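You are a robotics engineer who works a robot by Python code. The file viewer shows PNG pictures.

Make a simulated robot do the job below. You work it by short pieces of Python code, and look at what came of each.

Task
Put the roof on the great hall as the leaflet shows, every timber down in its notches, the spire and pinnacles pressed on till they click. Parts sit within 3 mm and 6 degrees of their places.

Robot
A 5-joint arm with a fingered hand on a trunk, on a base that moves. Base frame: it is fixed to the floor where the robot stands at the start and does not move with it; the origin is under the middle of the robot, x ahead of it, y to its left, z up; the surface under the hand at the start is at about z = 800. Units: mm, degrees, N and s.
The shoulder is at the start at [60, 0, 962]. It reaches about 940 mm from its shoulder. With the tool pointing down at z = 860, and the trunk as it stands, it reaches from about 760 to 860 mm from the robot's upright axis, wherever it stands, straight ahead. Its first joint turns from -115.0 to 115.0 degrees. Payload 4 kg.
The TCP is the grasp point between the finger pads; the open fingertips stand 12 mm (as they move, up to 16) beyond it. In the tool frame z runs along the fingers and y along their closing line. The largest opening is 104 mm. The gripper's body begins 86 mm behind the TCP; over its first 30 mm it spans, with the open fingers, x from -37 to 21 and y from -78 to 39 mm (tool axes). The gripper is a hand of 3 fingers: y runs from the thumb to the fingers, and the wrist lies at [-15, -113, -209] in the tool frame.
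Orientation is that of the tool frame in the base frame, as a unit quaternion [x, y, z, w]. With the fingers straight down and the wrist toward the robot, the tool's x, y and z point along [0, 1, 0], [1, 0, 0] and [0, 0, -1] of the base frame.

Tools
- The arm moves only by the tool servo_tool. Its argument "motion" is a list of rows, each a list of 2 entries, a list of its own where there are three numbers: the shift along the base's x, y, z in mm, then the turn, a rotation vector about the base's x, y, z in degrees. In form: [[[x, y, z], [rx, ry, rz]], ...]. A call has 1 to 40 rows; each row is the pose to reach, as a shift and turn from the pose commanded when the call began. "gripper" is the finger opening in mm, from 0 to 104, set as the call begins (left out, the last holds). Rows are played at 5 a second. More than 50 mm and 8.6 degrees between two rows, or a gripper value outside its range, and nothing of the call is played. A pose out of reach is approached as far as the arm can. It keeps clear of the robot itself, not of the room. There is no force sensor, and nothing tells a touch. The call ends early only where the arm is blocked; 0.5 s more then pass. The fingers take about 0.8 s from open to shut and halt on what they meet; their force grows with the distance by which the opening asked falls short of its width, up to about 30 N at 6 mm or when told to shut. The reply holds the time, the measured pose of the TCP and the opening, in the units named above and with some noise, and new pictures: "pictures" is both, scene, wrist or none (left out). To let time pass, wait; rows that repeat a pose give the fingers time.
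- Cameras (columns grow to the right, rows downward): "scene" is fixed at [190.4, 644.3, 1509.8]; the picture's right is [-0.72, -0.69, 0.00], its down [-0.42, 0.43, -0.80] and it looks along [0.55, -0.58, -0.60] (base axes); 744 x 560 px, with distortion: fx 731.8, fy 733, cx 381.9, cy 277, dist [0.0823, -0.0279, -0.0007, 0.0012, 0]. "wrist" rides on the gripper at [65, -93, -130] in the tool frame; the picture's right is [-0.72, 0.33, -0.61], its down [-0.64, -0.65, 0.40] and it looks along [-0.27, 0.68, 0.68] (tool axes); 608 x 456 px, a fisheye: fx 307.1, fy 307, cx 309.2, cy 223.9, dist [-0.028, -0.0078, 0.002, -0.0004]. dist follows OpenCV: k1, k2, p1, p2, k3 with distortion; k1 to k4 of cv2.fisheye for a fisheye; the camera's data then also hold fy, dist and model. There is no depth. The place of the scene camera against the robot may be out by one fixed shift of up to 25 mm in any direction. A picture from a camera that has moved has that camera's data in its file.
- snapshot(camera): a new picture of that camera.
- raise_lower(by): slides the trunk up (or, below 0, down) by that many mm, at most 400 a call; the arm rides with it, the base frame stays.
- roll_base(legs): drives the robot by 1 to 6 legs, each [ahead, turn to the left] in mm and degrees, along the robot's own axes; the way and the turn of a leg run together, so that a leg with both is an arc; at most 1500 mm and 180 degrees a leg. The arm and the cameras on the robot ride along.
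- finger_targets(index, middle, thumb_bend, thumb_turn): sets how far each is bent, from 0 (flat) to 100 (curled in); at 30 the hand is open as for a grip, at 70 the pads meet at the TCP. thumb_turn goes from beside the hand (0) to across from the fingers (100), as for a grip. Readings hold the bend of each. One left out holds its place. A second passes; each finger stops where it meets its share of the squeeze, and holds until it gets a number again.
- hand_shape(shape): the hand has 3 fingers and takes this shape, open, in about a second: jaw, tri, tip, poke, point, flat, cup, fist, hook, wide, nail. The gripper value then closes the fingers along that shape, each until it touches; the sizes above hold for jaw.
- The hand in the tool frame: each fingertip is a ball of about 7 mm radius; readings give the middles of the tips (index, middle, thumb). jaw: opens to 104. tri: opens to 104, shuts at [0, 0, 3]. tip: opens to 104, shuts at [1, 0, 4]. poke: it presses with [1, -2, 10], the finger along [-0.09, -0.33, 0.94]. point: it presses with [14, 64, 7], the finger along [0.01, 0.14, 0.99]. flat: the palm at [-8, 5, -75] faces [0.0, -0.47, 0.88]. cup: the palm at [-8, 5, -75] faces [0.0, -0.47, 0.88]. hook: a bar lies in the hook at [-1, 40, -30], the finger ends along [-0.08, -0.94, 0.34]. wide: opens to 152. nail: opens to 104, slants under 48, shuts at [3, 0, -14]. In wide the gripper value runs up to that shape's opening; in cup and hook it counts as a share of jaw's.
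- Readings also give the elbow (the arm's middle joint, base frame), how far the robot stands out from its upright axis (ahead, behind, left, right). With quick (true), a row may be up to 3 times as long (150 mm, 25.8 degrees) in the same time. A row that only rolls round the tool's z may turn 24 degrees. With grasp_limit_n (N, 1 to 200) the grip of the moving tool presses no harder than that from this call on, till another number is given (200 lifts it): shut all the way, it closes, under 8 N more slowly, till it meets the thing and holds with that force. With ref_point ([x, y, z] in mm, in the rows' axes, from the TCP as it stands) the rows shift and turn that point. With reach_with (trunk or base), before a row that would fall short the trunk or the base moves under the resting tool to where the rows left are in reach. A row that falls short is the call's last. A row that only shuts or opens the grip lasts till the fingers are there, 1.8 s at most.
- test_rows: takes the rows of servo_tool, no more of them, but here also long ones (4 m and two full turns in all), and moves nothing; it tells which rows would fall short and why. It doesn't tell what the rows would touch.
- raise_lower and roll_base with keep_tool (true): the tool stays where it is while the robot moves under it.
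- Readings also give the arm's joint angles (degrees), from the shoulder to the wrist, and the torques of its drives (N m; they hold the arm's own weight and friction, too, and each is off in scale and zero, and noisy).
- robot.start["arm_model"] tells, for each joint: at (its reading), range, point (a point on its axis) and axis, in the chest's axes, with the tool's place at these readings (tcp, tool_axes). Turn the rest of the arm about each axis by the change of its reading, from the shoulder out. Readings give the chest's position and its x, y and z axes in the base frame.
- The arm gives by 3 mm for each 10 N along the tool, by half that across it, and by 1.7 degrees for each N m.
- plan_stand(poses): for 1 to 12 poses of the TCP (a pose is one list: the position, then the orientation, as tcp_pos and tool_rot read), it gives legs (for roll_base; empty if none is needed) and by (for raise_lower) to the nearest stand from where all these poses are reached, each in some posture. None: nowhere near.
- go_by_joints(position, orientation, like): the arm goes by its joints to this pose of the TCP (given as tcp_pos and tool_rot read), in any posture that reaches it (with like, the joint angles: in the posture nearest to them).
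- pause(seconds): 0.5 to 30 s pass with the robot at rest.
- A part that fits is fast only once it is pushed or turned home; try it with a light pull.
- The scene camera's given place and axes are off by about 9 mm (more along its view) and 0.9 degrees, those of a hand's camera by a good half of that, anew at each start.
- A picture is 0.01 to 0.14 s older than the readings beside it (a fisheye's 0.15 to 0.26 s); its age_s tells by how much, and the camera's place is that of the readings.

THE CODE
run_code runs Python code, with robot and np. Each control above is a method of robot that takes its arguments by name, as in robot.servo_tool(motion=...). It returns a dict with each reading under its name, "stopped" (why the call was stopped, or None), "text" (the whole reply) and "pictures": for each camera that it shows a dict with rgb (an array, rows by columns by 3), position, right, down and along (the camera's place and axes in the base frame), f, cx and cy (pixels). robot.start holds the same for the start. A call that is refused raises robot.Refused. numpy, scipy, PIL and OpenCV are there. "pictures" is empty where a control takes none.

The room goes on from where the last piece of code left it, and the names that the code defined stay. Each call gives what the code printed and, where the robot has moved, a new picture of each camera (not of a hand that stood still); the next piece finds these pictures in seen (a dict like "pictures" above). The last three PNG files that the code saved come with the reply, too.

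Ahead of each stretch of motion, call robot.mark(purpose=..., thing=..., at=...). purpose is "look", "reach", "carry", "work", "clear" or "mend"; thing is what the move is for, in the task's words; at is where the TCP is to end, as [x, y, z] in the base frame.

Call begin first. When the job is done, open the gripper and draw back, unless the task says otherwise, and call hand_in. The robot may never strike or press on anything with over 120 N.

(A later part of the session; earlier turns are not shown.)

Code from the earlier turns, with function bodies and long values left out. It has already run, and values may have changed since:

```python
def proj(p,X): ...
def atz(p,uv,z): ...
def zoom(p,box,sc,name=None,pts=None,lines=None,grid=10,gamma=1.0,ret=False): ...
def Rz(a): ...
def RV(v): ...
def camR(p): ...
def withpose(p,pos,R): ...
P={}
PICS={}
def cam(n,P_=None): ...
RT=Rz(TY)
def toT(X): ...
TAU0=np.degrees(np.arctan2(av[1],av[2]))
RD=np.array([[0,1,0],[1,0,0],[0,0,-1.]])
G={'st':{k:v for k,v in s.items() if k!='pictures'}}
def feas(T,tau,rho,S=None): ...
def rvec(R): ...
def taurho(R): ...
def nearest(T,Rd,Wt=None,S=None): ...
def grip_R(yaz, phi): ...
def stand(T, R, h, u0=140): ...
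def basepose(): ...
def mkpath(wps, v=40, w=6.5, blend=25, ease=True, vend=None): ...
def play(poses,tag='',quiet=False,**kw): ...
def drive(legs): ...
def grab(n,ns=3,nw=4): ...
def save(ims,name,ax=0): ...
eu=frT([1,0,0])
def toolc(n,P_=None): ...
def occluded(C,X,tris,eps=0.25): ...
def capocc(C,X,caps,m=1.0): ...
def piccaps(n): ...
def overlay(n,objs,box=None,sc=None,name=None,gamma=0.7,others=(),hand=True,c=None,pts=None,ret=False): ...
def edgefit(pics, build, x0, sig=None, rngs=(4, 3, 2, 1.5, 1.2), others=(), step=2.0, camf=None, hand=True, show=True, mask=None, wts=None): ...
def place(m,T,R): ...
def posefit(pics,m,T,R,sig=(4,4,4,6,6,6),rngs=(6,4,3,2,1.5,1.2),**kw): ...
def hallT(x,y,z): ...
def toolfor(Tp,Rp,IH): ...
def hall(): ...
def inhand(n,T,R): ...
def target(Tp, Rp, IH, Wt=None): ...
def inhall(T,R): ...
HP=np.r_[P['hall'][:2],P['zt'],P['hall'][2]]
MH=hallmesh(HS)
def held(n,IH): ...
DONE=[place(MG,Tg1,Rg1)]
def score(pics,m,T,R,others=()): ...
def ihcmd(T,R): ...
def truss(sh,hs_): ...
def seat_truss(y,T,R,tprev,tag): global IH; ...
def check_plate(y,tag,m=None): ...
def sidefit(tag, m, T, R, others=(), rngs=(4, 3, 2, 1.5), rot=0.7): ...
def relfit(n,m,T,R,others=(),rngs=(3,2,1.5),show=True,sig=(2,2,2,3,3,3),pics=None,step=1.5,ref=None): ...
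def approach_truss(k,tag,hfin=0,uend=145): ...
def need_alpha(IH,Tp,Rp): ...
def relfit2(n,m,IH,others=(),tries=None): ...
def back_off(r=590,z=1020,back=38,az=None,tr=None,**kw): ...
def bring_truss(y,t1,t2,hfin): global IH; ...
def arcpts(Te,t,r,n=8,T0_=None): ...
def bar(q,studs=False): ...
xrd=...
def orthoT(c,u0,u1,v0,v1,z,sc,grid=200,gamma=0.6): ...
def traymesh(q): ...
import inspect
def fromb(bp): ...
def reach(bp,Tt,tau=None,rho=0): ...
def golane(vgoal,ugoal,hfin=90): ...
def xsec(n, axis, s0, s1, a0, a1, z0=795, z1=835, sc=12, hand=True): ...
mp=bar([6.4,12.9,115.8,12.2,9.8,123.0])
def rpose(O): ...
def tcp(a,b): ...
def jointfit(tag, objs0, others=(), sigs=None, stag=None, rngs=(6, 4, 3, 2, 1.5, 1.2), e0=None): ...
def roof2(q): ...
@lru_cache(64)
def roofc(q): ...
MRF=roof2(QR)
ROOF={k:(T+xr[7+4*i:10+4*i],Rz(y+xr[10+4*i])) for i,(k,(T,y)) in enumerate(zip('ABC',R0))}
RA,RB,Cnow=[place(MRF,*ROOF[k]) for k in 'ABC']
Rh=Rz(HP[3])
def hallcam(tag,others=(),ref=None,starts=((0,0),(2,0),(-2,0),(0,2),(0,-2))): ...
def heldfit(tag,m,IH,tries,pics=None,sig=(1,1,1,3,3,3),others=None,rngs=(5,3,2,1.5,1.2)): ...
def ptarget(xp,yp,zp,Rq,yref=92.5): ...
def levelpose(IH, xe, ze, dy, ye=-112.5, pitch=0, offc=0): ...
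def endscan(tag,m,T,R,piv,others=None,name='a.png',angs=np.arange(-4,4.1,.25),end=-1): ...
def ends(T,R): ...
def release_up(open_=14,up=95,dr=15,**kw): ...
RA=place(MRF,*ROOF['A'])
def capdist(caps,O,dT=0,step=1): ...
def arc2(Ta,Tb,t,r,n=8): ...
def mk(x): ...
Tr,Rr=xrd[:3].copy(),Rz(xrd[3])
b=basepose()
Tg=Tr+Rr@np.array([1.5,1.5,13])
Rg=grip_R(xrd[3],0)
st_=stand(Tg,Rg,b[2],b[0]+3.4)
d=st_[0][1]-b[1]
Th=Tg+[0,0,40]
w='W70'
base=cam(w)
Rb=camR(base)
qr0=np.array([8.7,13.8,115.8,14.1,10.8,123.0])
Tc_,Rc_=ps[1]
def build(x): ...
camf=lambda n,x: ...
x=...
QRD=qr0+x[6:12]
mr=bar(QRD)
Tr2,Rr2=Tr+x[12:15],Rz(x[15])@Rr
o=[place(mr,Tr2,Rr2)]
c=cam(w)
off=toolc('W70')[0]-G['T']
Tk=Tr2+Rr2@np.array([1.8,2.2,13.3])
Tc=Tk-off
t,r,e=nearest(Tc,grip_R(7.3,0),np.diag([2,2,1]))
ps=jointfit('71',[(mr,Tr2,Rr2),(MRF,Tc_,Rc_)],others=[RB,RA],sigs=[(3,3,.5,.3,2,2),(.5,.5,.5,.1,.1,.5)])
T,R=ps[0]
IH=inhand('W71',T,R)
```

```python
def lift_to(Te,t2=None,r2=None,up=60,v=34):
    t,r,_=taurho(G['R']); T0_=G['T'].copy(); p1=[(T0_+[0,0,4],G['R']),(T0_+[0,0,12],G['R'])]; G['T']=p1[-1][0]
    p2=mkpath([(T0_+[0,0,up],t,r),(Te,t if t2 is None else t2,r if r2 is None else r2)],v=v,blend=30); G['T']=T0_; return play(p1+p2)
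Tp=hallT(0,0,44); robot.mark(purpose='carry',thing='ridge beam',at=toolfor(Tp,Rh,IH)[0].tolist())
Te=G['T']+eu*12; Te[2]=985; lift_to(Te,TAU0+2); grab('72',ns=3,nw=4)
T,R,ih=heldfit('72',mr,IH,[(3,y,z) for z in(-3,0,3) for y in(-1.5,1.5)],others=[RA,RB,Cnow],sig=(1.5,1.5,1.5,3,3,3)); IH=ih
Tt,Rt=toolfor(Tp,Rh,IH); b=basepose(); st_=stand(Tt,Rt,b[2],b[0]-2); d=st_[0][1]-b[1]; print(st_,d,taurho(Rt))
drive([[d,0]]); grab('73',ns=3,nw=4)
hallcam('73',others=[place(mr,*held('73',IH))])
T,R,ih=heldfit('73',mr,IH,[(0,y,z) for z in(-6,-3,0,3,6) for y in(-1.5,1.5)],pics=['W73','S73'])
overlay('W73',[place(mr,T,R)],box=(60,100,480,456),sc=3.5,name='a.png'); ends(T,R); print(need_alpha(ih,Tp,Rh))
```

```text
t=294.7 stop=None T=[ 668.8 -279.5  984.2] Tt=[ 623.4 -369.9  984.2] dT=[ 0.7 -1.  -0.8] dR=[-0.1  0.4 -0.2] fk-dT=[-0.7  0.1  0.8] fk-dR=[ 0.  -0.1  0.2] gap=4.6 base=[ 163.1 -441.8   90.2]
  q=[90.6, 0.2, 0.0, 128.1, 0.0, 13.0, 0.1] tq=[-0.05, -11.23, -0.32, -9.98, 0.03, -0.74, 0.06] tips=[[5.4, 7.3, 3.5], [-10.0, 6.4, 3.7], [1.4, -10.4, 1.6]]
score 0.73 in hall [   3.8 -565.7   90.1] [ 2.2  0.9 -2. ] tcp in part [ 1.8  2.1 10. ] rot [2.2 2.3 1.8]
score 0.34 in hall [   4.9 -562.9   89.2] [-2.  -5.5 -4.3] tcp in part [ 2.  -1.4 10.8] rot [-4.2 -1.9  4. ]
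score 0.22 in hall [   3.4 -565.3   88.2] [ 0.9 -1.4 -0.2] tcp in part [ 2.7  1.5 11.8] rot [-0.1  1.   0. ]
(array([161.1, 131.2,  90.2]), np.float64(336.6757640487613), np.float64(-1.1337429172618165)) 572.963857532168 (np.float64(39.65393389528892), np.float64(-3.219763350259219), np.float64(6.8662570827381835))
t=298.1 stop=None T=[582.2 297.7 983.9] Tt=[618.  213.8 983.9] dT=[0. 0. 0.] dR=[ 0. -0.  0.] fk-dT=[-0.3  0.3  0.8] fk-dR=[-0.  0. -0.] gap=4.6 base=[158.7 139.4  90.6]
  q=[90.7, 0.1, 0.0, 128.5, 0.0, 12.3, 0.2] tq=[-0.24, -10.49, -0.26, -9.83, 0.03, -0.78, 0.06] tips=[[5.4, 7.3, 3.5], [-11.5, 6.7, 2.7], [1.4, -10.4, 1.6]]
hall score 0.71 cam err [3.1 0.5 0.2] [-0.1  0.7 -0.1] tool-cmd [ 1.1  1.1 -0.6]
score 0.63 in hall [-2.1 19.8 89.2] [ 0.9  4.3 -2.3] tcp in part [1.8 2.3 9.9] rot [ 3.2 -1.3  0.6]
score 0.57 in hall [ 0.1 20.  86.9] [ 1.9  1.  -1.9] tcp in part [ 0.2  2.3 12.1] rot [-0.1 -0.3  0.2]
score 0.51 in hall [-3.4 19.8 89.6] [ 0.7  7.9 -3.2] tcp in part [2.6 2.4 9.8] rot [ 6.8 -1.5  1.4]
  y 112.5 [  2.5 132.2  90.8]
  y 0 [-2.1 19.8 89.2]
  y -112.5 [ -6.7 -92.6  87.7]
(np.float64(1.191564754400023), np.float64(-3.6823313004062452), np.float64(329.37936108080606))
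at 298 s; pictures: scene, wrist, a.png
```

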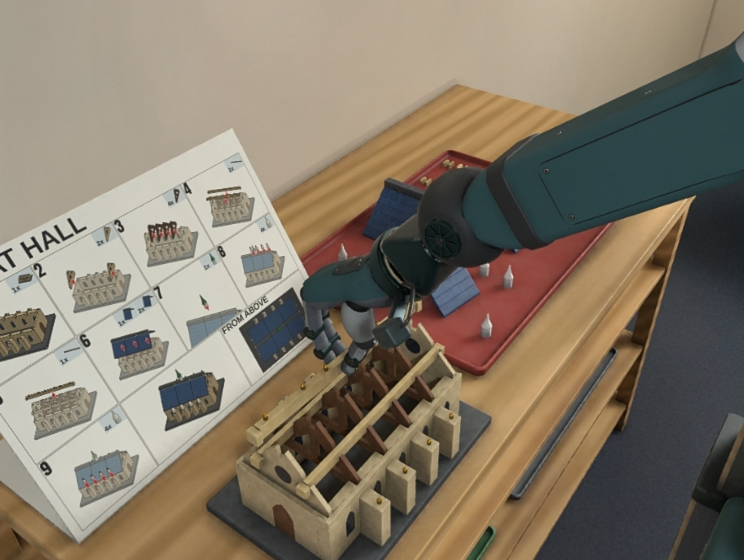

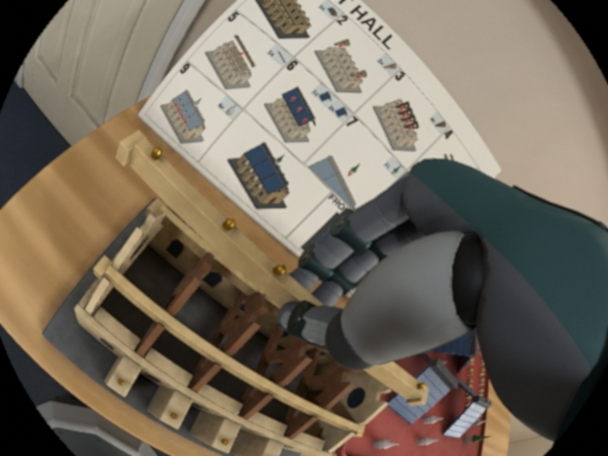

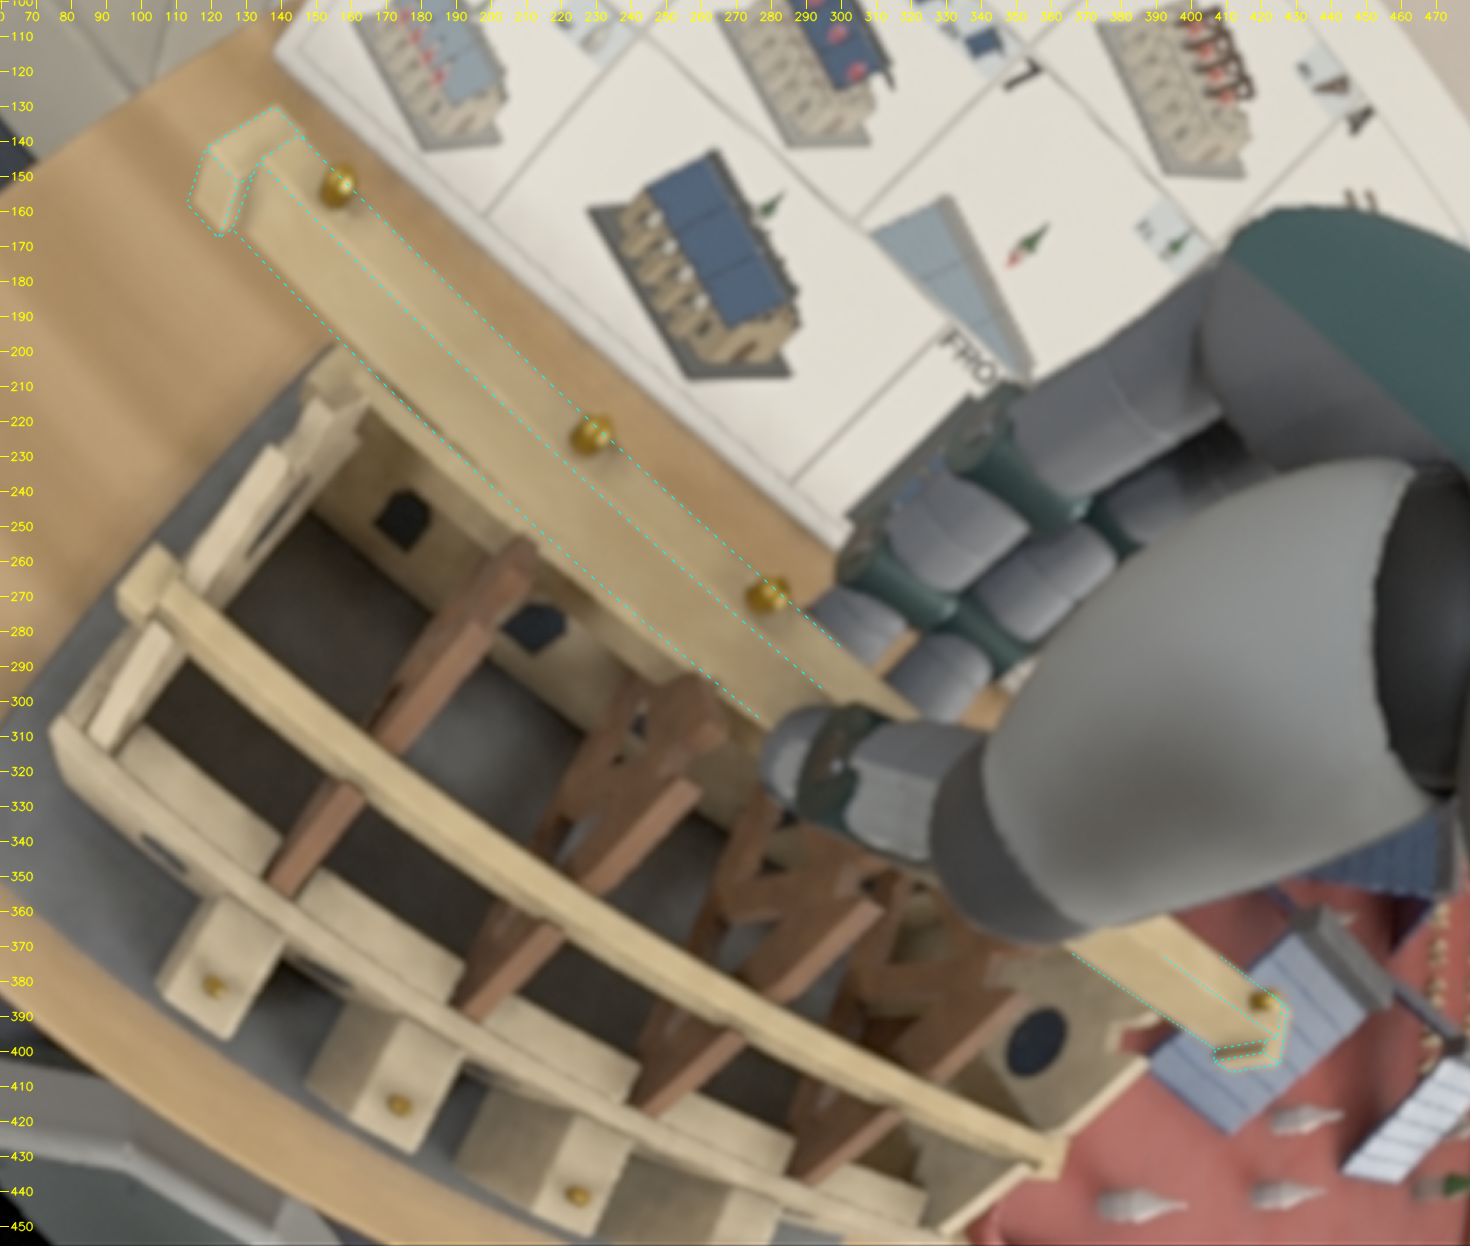

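```python
for n in['S49','S60','S63','S69']:
    Tq,Rq_=posefit([n],MH,HP[:3],Rh,sig=(2,2,.05,.02,.02,1),rngs=(3,2,1.5,1.2),others=DONE[:6],step=2,show=False); print(n,*inhall(Tq,Rq_))
def goldblob(c,uv,rad):
    img=c['rgbf'] if 'rgbf' in c else c['rgb'].astype(np.float32); uv=np.array(uv,float)
    for it in range(4):
        x0,y0=int(round(uv[0])),int(round(uv[1])); h=int(rad*2+2); ys,xs=np.mgrid[y0-h:y0+h+1,x0-h:x0+h+1]
        if xs.min()<0 or ys.min()<0 or xs.max()>=img.shape[1] or ys.max()>=img.shape[0]: return None
        p=img[ys,xs]; s=(p[...,1]-p[...,2])/(p[...,1]+12); d=np.hypot(xs-uv[0],ys-uv[1]); bg=np.percentile(s[(d>rad*1.5)&(d<rad*2+2)],75); pk=s[d<rad*1.5].max()
        if pk-bg<.08: return None
        w=np.clip((s-bg)/(pk-bg)-.25,0,.45)*(d<rad*1.6+.5); uv=np.array([(w*xs).sum(),(w*ys).sum()])/w.sum()
    return uv
STUDS=np.array([[0,y,17.2] for y in(104,56,24,-24,-56,-104)],float)
def studobs(n,T,R,pts,rmm=2.2):
    c=cam(n); X=pts@R.T+T; uv=proj(c,X); out=[]
    for i in range(len(X)):
        if capocc(c['position'],X[i:i+1],piccaps(n))[0]: continue
        rad=rmm*c['f']/np.linalg.norm(X[i]-c['position']); q=goldblob(c,uv[i],rad)
        if q is not None and np.linalg.norm(q-uv[i])<rad*2+1: out.append((i,q,q-uv[i]))
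    return out
print([(i,d.round(1).tolist()) for i,q,d in studobs('W70',Tr2,Rr2,STUDS)],[(i,d.round(1).tolist()) for i,q,d in studobs('S63',Tr2,Rr2,STUDS)])
for n in('W73','S73'): print(n,[(i,d.round(1).tolist()) for i,q,d in studobs(n,T,R,STUDS)])
overlay('S73',[place(mr,T,R)],box=(235,290,440,460),sc=7,name='a.png',pts=proj(cam('S73'),STUDS@R.T+T))
```

```text
S49 [-0.   0.2 -0. ] [-0. -0. -0.]
S60 [-0.1  0.2  0. ] [-0. -0. -0.]
S63 [-0.1  0.2  0. ] [-0. -0. -0.]
S69 [-0.1  0.2  0. ] [-0. -0. -0.]
[(0, [-0.0, -1.3]), (1, [0.4, -0.9]), (2, [0.2, -0.6]), (5, [0.7, -0.4])] [(0, [-0.2, -0.1]), (1, [-0.3, 0.1]), (2, [-0.2, 0.2]), (3, [-0.2, 0.1]), (4, [-0.4, -0.0]), (5, [-0.5, 0.1])]
W73 [(0, [-0.5, -2.3]), (1, [-1.5, -2.7]), (2, [-1.5, -2.3]), (5, [0.1, 0.8])]
S73 [(0, [0.3, 0.6]), (1, [0.8, 0.5]), (2, [0.9, 0.7])]
at 298 s; pictures: a.png
```

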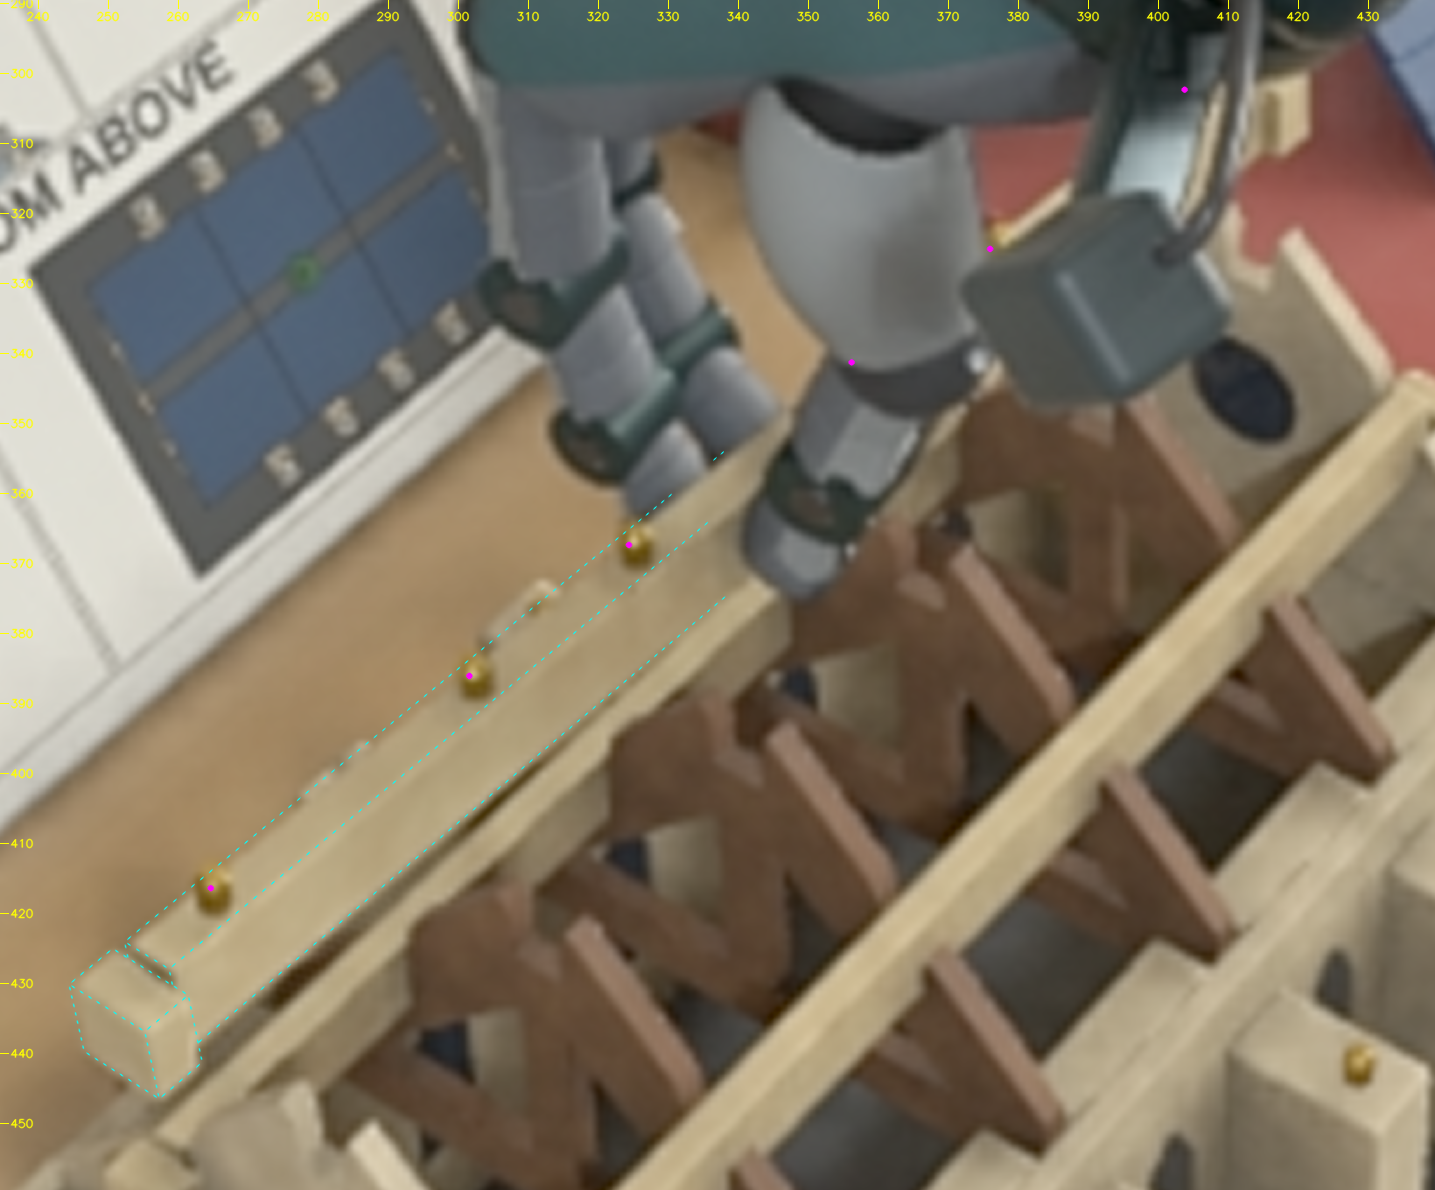

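```python
src=inspect.getsource(edgefit)
src=src.replace("def edgefit(pics,build,x0,sig=None,","def edgefit2(pics,build,x0,sig=None,extra=None,").replace("            if sig is not None: A=","            if extra is not None:\n                r2=extra(x); J2=np.stack([(extra(x+np.eye(len(x))[j]*1e-2)-r2)/1e-2 for j in range(len(x))],1); A=A+J2.T@J2; b=b+J2.T@r2\n            if sig is not None: A=")
exec(src,globals())
STUDS[:,2]=17.7
def ridgefit(tag,T,R,m=None,pts=None,sw=.25,pics=None,show=True,sig=(2,2,2,3,3,3)):
    m=m or mr; pts=STUDS if pts is None else pts; pics=pics or ['W'+tag,'S'+tag]; oth=[hall()]+DONE
    for it in range(2):
        obs=[(n,i,q) for n in pics for i,q,d in studobs(n,T,R,pts)]; cs={n:cam(n) for n in pics}; c0=m.V.mean(0)
        def pose(x): Rn=RV(x[3:])@R; return T+R@c0-Rn@c0+x[:3],Rn
        def extra(x):
            Tn,Rn=pose(x); return np.concatenate([(proj(cs[n],(Tn+Rn@pts[i])[None])[0]-q)/sw for n,i,q in obs])
        x=edgefit2(pics,lambda x:[place(m,*pose(x))],np.zeros(6),sig=sig,extra=extra,rngs=(3,2,1.5) if it==0 else (1.5,1.2),others=oth,step=1.5,show=False); res_=extra(x)*sw; T,R=pose(x)
    ih=inhand('W'+tag,T,R)
    if show: print('score',round(score(pics,m,T,R,oth),2),'stud res',res_.round(1).tolist(),'\n in hall',*inhall(T,R),'tcp in part',-ih[1].T@ih[0],'rot',rvec(ih[1]@RD))
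    return T,R,ih
T,R,ih=ridgefit('73',T,R); ends(T,R); print(need_alpha(ih,Tp,Rh))
T_,R_,ih_=ridgefit('73',T,R,pics=['W73']); ends(T_,R_)
overlay('W73',[place(mr,T,R)],box=(60,100,480,456),sc=3.5,name='a.png',pts=proj(cam('W73'),STUDS@R.T+T))
```

```text
score 0.57 stud res [-0.9, -0.2, 0.2, 0.8, 0.6, 1.0, 0.2, -0.6, -1.0, -0.5, -1.3, -0.5, -1.3, -0.6] 
 in hall [-2.3 20.8 89.7] [ 0.9  3.3 -2.4] tcp in part [2.3 1.3 9.4] rot [4.8 0.7 2.2]
  y 112.5 [  2.4 133.2  91.3]
  y 0 [-2.3 20.8 89.7]
  y -112.5 [ -7.1 -91.5  88.1]
(np.float64(1.2739608496249932), np.float64(-3.843571291546297), np.float64(333.2556348716032))
score 0.69 stud res [0.1, 0.7, -0.2, 0.3, -0.5, 0.2, 0.2, -0.2] 
 in hall [-0.8 20.8 88.7] [ 0.1  0.8 -3. ] tcp in part [ 1.2  1.2 10.4] rot [ 2.2 -0.1  2.9]
  y 112.5 [  5.2 133.1  88.8]
  y 0 [-0.8 20.8 88.7]
  y -112.5 [ -6.8 -91.6  88.5]
at 298 s; pictures: a.png
```

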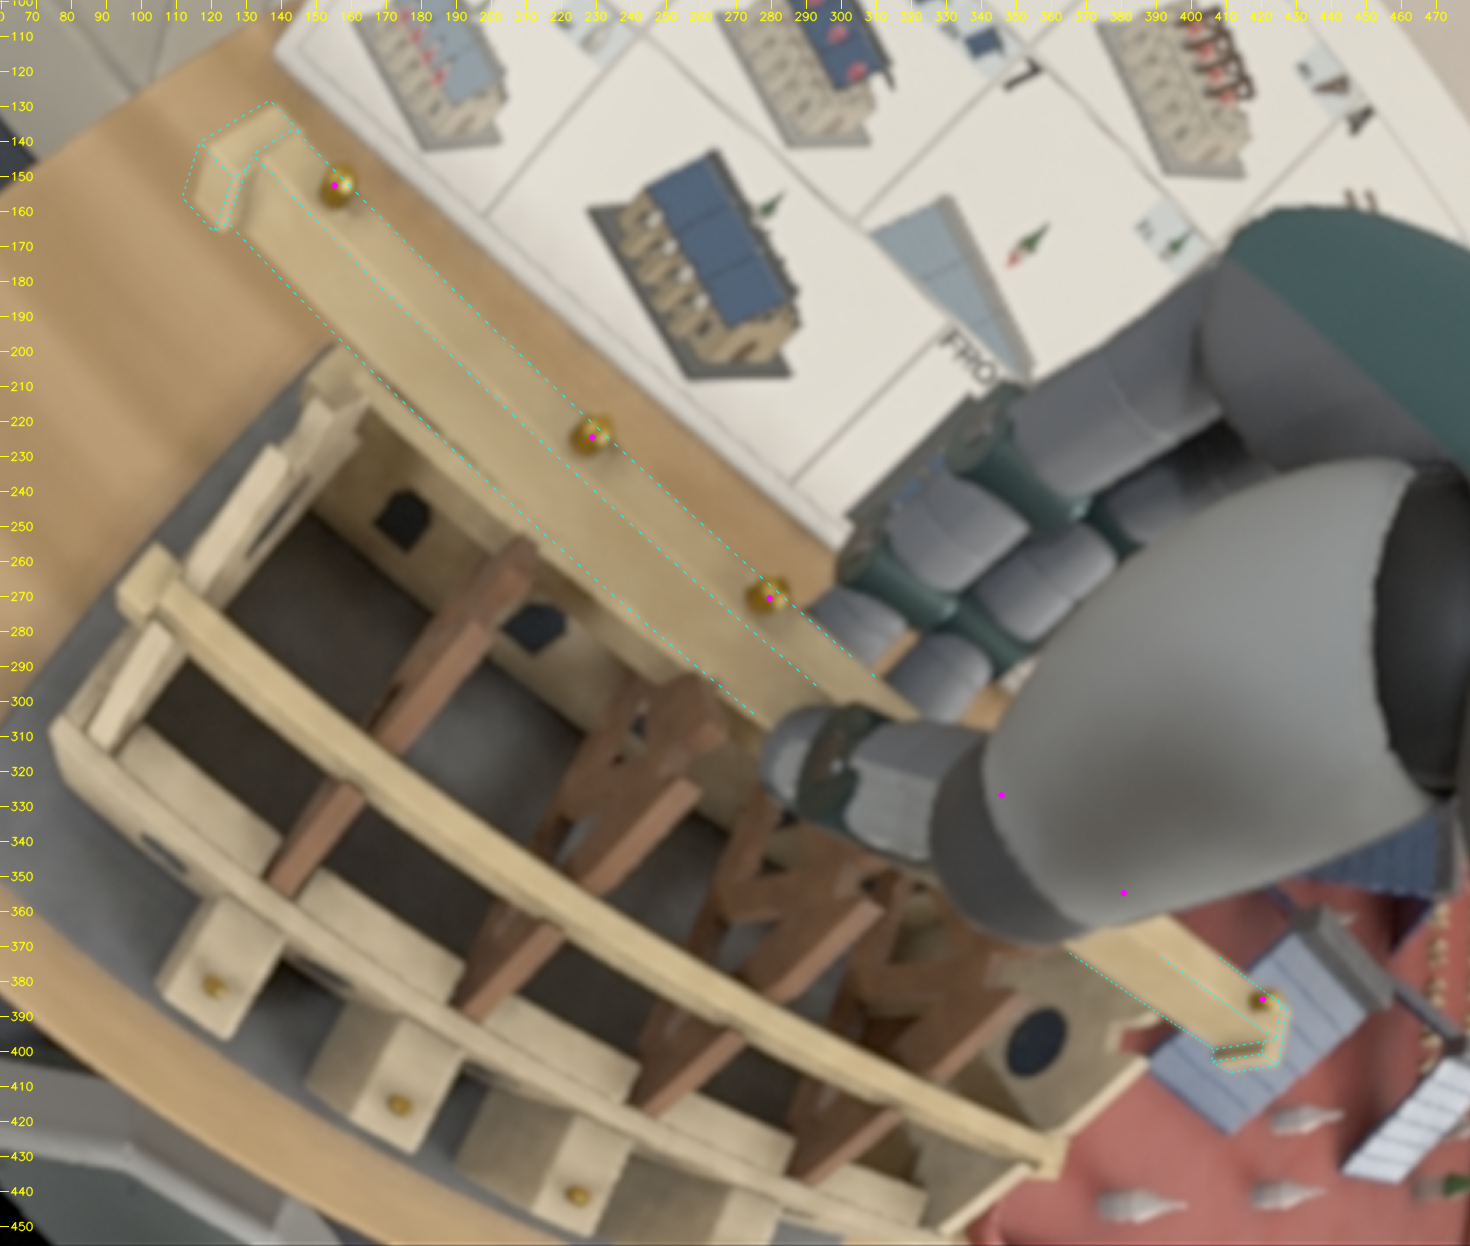

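```python
BST=np.array([[sx*81.6,y,-9.4] for sx in(-1,1) for y in(67.5,22.5,-22.5,-67.5)],float)
def bobs(n,others=()):
    o=studobs(n,HP[:3],Rh,BST); c=cam(n); tris=np.concatenate([V[m.F] for m,V in [hall()]+DONE+list(others)]); X=BST@Rh.T+HP[:3]
    return [(i,q,d) for i,q,d in o if not occluded(c['position'],X[i:i+1]+[0,0,-1.],tris)[0] and not occluded(c['position'],X[i:i+1]+[0,0,2.],tris)[0]]
for n in['S69','S49','W54','W57','W59','W64','W68','W73']: print(n,[(i,d.round(1).tolist()) for i,q,d in bobs(n,[place(mr,T,R)] if n=='W73' else [])])
overlay('W73',[hall()]+DONE,box=(35,190,400,456),sc=4.6,name='a.png',others=[place(mr,T,R)],pts=proj(cam('W73'),BST@Rh.T+HP[:3]))
```

```text
S69 [(0, [-0.3, 0.2]), (1, [-0.4, 0.3]), (2, [-0.2, 0.2]), (3, [-0.2, 0.2]), (4, [-0.2, 0.1]), (5, [-0.1, 0.3]), (6, [-0.2, 0.3]), (7, [-0.2, 0.4])]
S49 [(0, [-0.3, 0.2]), (1, [-0.4, 0.3]), (2, [-0.2, 0.2]), (3, [-0.2, 0.2]), (4, [-0.2, 0.2]), (5, [-0.2, 0.3]), (6, [-0.2, 0.3]), (7, [-0.1, 0.3])]
W54 [(0, [-0.0, -0.4]), (1, [-0.1, -0.4]), (2, [-0.1, -0.3]), (3, [-0.1, -0.3]), (4, [-0.3, -0.5])]
W57 [(0, [0.1, -0.4]), (1, [0.0, -0.2])]
W59 [(0, [0.1, -0.3]), (1, [-0.1, -0.2]), (2, [-0.1, -0.1]), (4, [-0.0, -0.0]), (5, [-0.0, 0.0])]
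W64 [(0, [0.0, -0.1]), (1, [0.1, -0.1]), (4, [-0.2, -0.2]), (5, [-0.2, -0.1]), (6, [-0.2, -0.2]), (7, [-0.1, -0.1])]
W68 [(0, [0.4, -1.1]), (1, [0.4, -0.9]), (2, [0.4, -0.7]), (3, [0.4, -0.5]), (4, [-0.4, -0.3]), (5, [-0.2, -0.3]), (6, [-0.6, -0.5])]
W73 [(0, [0.5, -1.0]), (1, [0.4, -0.8]), (2, [0.4, -0.7])]
at 298 s; pictures: a.png
```

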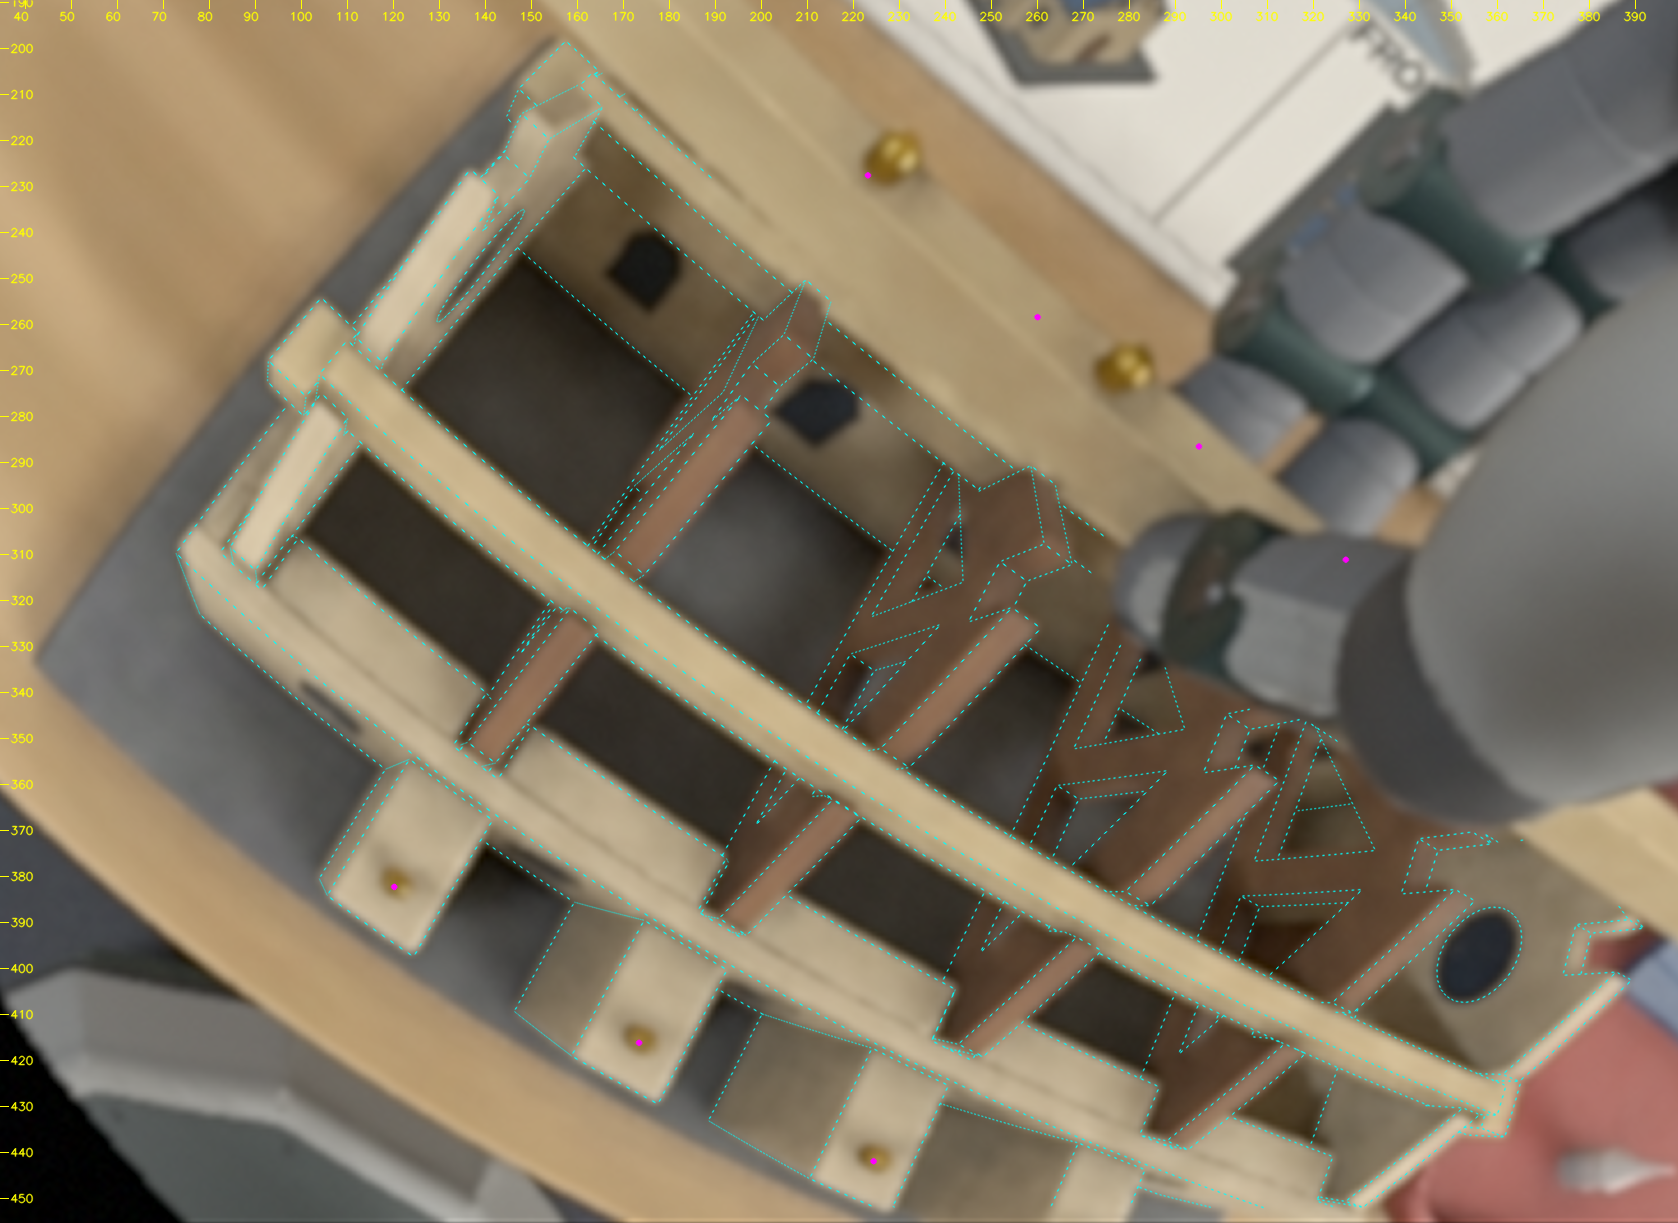

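```python
DONE[6]=place(mp,hallT(-29.9,0,18.0),Rh); DONE[7]=place(mp,hallT(29.9,0,18.0),Rh); print(len(DONE))
def hallcam(tag,others=(),ref=None,starts=((0,0),(2,0),(-2,0),(0,2),(0,-2)),skip=()):
    w='W'+tag; P['e_t'+w][:]=0; P['e_r'+w][:]=0; base=cam(w); Rb=camR(base); best=None; ref=ref or [hall()]+DONE; XB=BST@Rh.T+HP[:3]
    cf=lambda x:withpose(base,base['position']+x[:3],RV(x[3:])@Rb)
    for d in starts:
        d0=np.r_[Rb@np.r_[d,0],0,0,0]
        x=d0+edgefit([w],lambda x:ref,np.zeros(6),sig=[2,2,2,.2,.2,.2],rngs=(5,3,2),others=others,camf=lambda nn,x:cf(x+d0),step=3,show=False)
        P['e_t'+w]=x[:3].copy(); P['e_r'+w]=x[3:].copy(); ob=[o for o in bobs(w,others) if o[0] not in skip and np.linalg.norm(o[2])<2.5]
        ex=(lambda x:np.concatenate([(proj(cf(x),XB[i:i+1])[0]-q-[0,.2])/.2 for i,q,_ in ob])) if ob else None
        x=edgefit2([w],lambda x:ref,x,sig=[2,2,2,.2,.2,.2],extra=ex,rngs=(2,1.5,1.2),others=others,camf=lambda nn,x:cf(x),step=3,show=False)
        P['e_t'+w]=x[:3].copy(); P['e_r'+w]=x[3:].copy()
        sc=score([w],ref[0][0],HP[:3],Rz(HP[3]),list(others)+ref[1:])
        if best is None or sc>best[0]: best=(sc,x,len(ob))
        if sc>.55: break
    x=best[1]; P['e_t'+w]=x[:3].copy(); P['e_r'+w]=x[3:].copy(); print('hall score',round(best[0],2),'studs',best[2],'cam err',RT.T@x[:3],x[3:],'tool-cmd',RT.T@(toolc(w)[0]-PICS[w]['cmd'][0]))
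hallcam('73',others=[place(mr,T,R)])
T,R,ih=ridgefit('73',*held('73',ih_)); ends(T,R); print(need_alpha(ih,Tp,Rh))
T_,R_,ih_=ridgefit('73',T,R,pics=['W73']); ends(T_,R_)
```

```text
8
hall score 0.77 studs 3 cam err [ 1.6  0.5 -0.4] [-0.1  0.4 -0. ] tool-cmd [ 0.2  1.2 -0.7]
score 0.64 stud res [-0.4, 0.2, 0.2, 0.8, 0.3, 1.0, 0.3, -0.1, -0.6, 0.4, -0.8, 0.4, -0.8, 0.2] 
 in hall [-2.1 20.8 89.2] [ 0.5  0.1 -2.7] tcp in part [1.8 1.3 9.7] rot [1.8 0.3 2.6]
  y 112.5 [  3.1 133.1  90.2]
  y 0 [-2.1 20.8 89.2]
  y -112.5 [ -7.4 -91.6  88.2]
(np.float64(2.0259756365316317), np.float64(-3.9985599508161886), np.float64(343.4616904687943))
score 0.69 stud res [0.1, 0.7, -0.2, 0.3, -0.5, 0.2, 0.2, -0.2] 
 in hall [-1.6 20.8 88.5] [ 0.1  0.5 -3. ] tcp in part [ 1.2  1.2 10.5] rot [ 2.2 -0.1  2.9]
  y 112.5 [  4.2 133.2  88.7]
  y 0 [-1.6 20.8 88.5]
  y -112.5 [ -7.5 -91.5  88.4]
at 298 s; pictures: none, as the robot has not moved
```

```python
IH=ih_; offc=toolc('W73')[0]-G['T']; Tt,Rt=toolfor(Tp,Rh,IH); b=basepose(); st_=stand(Tt-offc,Rt,b[2],b[0]); d=st_[0][1]-b[1]; print(d)
robot.mark(purpose='carry',thing='ridge beam',at=Tt.tolist())
drive([[d,0]]); print(need_alpha(IH,Tp,Rh))
Ta,t,r,yaw=levelpose(IH,0,64,0,ye=0,offc=offc)
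play(mkpath([(Ta+[0,0,14],t,r),(Ta,t,r)],v=12,blend=8)); grab('74',ns=3,nw=4)
hallcam('74',others=[place(mr,*held('74',IH))])
T,R,ih=heldfit('74',mr,IH,[(0,y,z) for z in(-6,-3,0,3,6) for y in(-1,1)],pics=['W74','S74'])
T_,R_,ih_=ridgefit('74',T,R,pics=['W74']); ends(T_,R_)
T,R,ih=ridgefit('74',T_,R_); ends(T,R)
overlay('W74',[place(mr,T,R)],box=(60,100,480,456),sc=3.5,name='a.png')
```

```text
-44.40258490636896
t=299.5 stop=None T=[588.6 255.8 983.6] Tt=[618.5 171.4 983.6] dT=[0. 0. 0.] dR=[-0.1 -0.  -0.1] fk-dT=[-0.4  0.5 -0.2] fk-dR=[0.1 0.  0.1] gap=3.9 base=[159.1  96.3  90.6]
  q=[90.6, 0.1, 0.0, 128.5, 0.0, 12.3, 0.2] tq=[0.4, -10.61, -0.37, -9.87, 0.04, -0.79, 0.04] tips=[[7.5, 6.8, 4.0], [-11.0, 7.2, 1.9], [1.4, -10.4, 1.6]]
(np.float64(2.8455746544784066), np.float64(2.824451938228796), np.float64(340.7567450965428))
yaw -0.02 t,r 39.2 0.1 pinch in hall [ 1.2  1.2 74.5]
t=301.0 stop=None T=[587.2 279.  959.9] Tt=[620.3 194.6 959.9] dT=[0.7 1.6 0.5] dR=[-0.   0.2 -0. ] fk-dT=[-1.3 -1.  -1.1] fk-dR=[0. 0. 0.] gap=3.9 base=[159.1  96.5  90.6]
  q=[87.9, 3.1, 0.0, 129.8, 0.0, 8.1, 0.1] tq=[-0.03, -11.05, -0.37, -9.29, 0.06, -0.9, 0.06] tips=[[7.8, 7.1, 4.1], [-11.0, 7.2, 1.9], [1.4, -10.4, 1.6]]
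hall score 0.74 studs 5 cam err [ 1.4 -1.6  0.7] [-0.1  0.3 -0. ] tool-cmd [ 0.1 -0.8  0.2]
score 0.75 in hall [-0.6 -1.9 65. ] [1.1 0.4 1.7] tcp in part [ 1.7  1.2 10.4] rot [-0.1  1.2 -1.8]
score 0.75 in hall [-0.6 -1.9 65.1] [1.  0.4 1.7] tcp in part [ 1.7  1.2 10.3] rot [-0.1  1.1 -1.9]
score 0.73 in hall [-1.4 -2.1 66.2] [0.4 0.2 1.2] tcp in part [2.6 1.3 9.3] rot [-0.3  0.5 -1.4]
score 0.72 stud res [0.5, 0.5, -0.6, 0.3, -0.2, 0.1, 0.2, 0.1] 
 in hall [-0.5 -1.3 64.8] [0.8 1.  1.5] tcp in part [ 1.4  0.7 10.7] rot [2.8 0.8 1.2]
  y 112.5 [ -3.4 111.1  66.4]
  y 0 [-0.5 -1.3 64.8]
  y -112.5 [   2.5 -113.8   63.1]
score 0.71 stud res [0.1, 0.4, -0.5, 0.6, 0.0, 0.5, 0.1, 0.2, -0.3, -0.2, -0.4, -0.0, -0.5, -0.6] 
 in hall [-0.7 -1.3 65.1] [1.  0.8 1.7] tcp in part [ 1.7  0.7 10.4] rot [2.5 1.  1. ]
  y 112.5 [ -3.9 111.1  67.1]
  y 0 [-0.7 -1.3 65.1]
  y -112.5 [   2.6 -113.8   63. ]
at 301 s; pictures: scene, wrist, a.png
```

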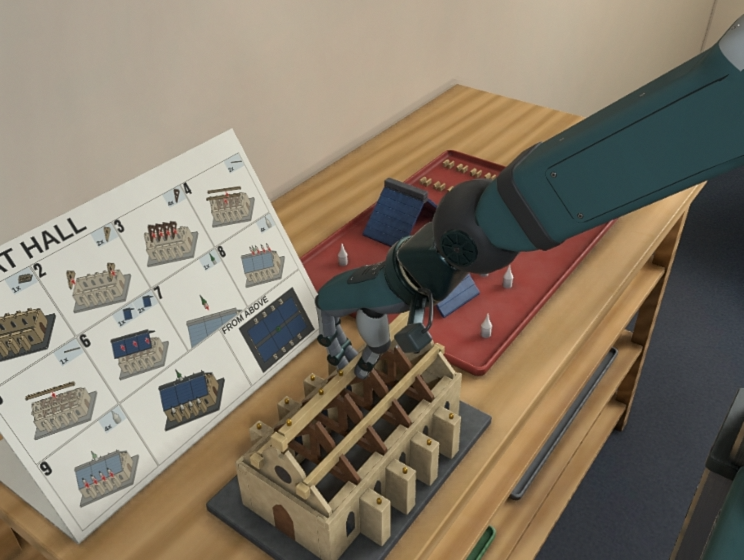

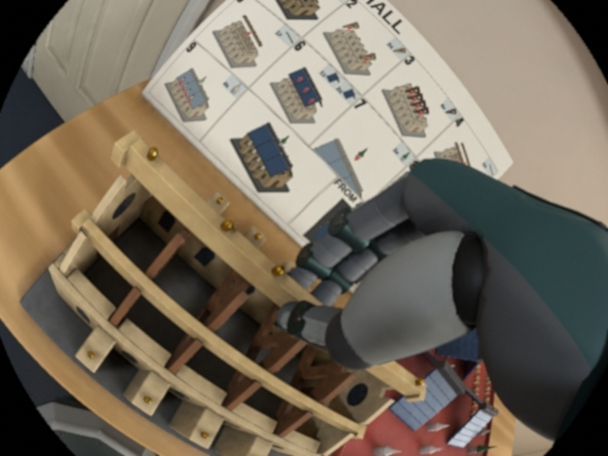

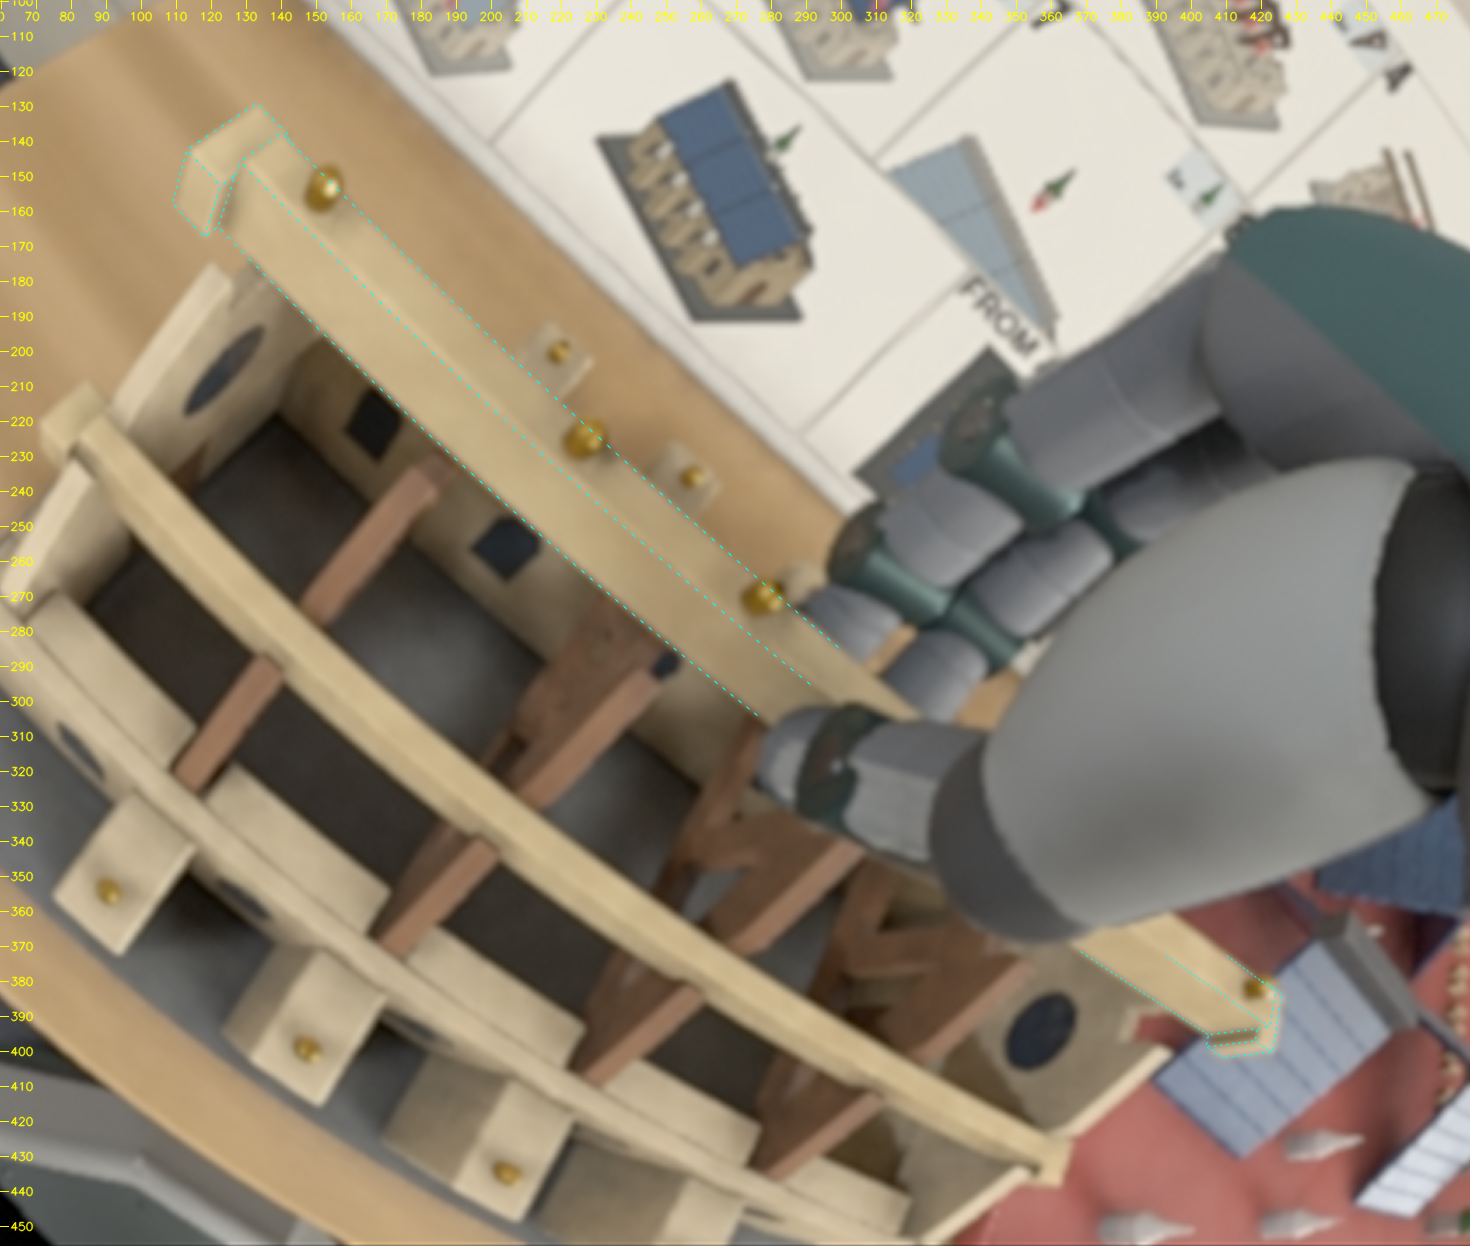

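```python
Tm,Rm=(T+T_)/2,RV(rvec(R@R_.T)/2)@R_
IH=inhand('W74',Tm,Rm); offc=toolc('W74')[0]-G['T']; dRc=toolc('W74')[1]@G['R'].T; print(rvec(dRc))
ihc=ihcmd(Tm,Rm)
Wy=np.diag([.01,1,1])@Rh.T
Ta,t,r,e=target(hallT(0,-.8,63),Rh,ihc,Wy); Tb,t2,r2,e=target(hallT(0,-.8,56.5),Rh,ihc,Wy); print(e,t,r)
robot.mark(purpose='carry',thing='ridge beam',at=Tb.tolist())
ps=[(G['T']*.5+Ta*.5,feas(G['T']*.5+Ta*.5,t,(r+taurho(G['R'])[1])/2)),(Ta,feas(Ta,t,r))]+[(Ta+(Tb-Ta)*f,feas(Tb,t2,r2)) for f in(.35,.7,1)]
play(ps); grab('75',ns=3,nw=4)
hallcam('75',others=[place(mr,*held('75',IH))])
T_,R_,ih_=ridgefit('75',*held('75',IH),pics=['W75']); ends(T_,R_)
T,R,ih=ridgefit('75',T_,R_); ends(T,R)
overlay('W75',[place(mr,T,R)],box=(60,100,480,456),sc=3.5,name='a.png',others=[hall()]+DONE)
zoom(cam('S75'),(240,300,450,490),6,'b.png',gamma=.8)
```

```text
[-0.1  0.5 -0. ]
[ 2.2 -0.   0. ] 40.172702707928146 1.9571656944577396
t=302.2 stop=None T=[587.4 277.2 951.8] Tt=[620.3 192.8 951.8] dT=[ 0.4 -0.5  0.8] dR=[-0.1 -0.   0.2] fk-dT=[-0.2  0.5 -0.8] fk-dR=[ 0.   0.  -0.1] gap=3.9 base=[159.2  96.5  90.6]
  q=[88.1, 3.8, 0.0, 131.1, 0.0, 4.9, 1.9] tq=[0.34, -11.3, -0.42, -8.92, 0.01, -0.91, 0.02] tips=[[7.8, 7.1, 4.1], [-11.0, 7.2, 1.9], [1.4, -10.4, 1.6]]
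hall score 0.71 studs 5 cam err [ 1.5 -0.1  1.4] [-0.1  0.2 -0.1] tool-cmd [ 0.7 -1.1  1.5]
score 0.74 stud res [0.5, 0.5, -0.5, 0.3, -0.3, 0.1, 0.0, 0.1] 
 in hall [ 0.7 -1.1 57.7] [ 2.  -0.1 -0.1] tcp in part [ 1.5  0.7 10.6] rot [2.8 0.8 1.2]
  y 112.5 [  0.9 111.4  61.6]
  y 0 [ 0.7 -1.1 57.7]
  y -112.5 [   0.6 -113.5   53.7]
score 0.59 stud res [0.3, 0.7, -0.8, 0.3, -0.6, 0.1, -0.0, 0.2, -0.6, -1.2, -0.8, -1.1, -0.5, -1.4] 
 in hall [ 0.8 -1.  57.6] [ 1.9 -0.5 -0.1] tcp in part [ 1.5  0.6 10.7] rot [2.4 0.7 1.2]
  y 112.5 [  1.  111.4  61.3]
  y 0 [ 0.8 -1.  57.6]
  y -112.5 [   0.6 -113.4   53.8]
at 302 s; pictures: scene, wrist, a.png, b.png
```

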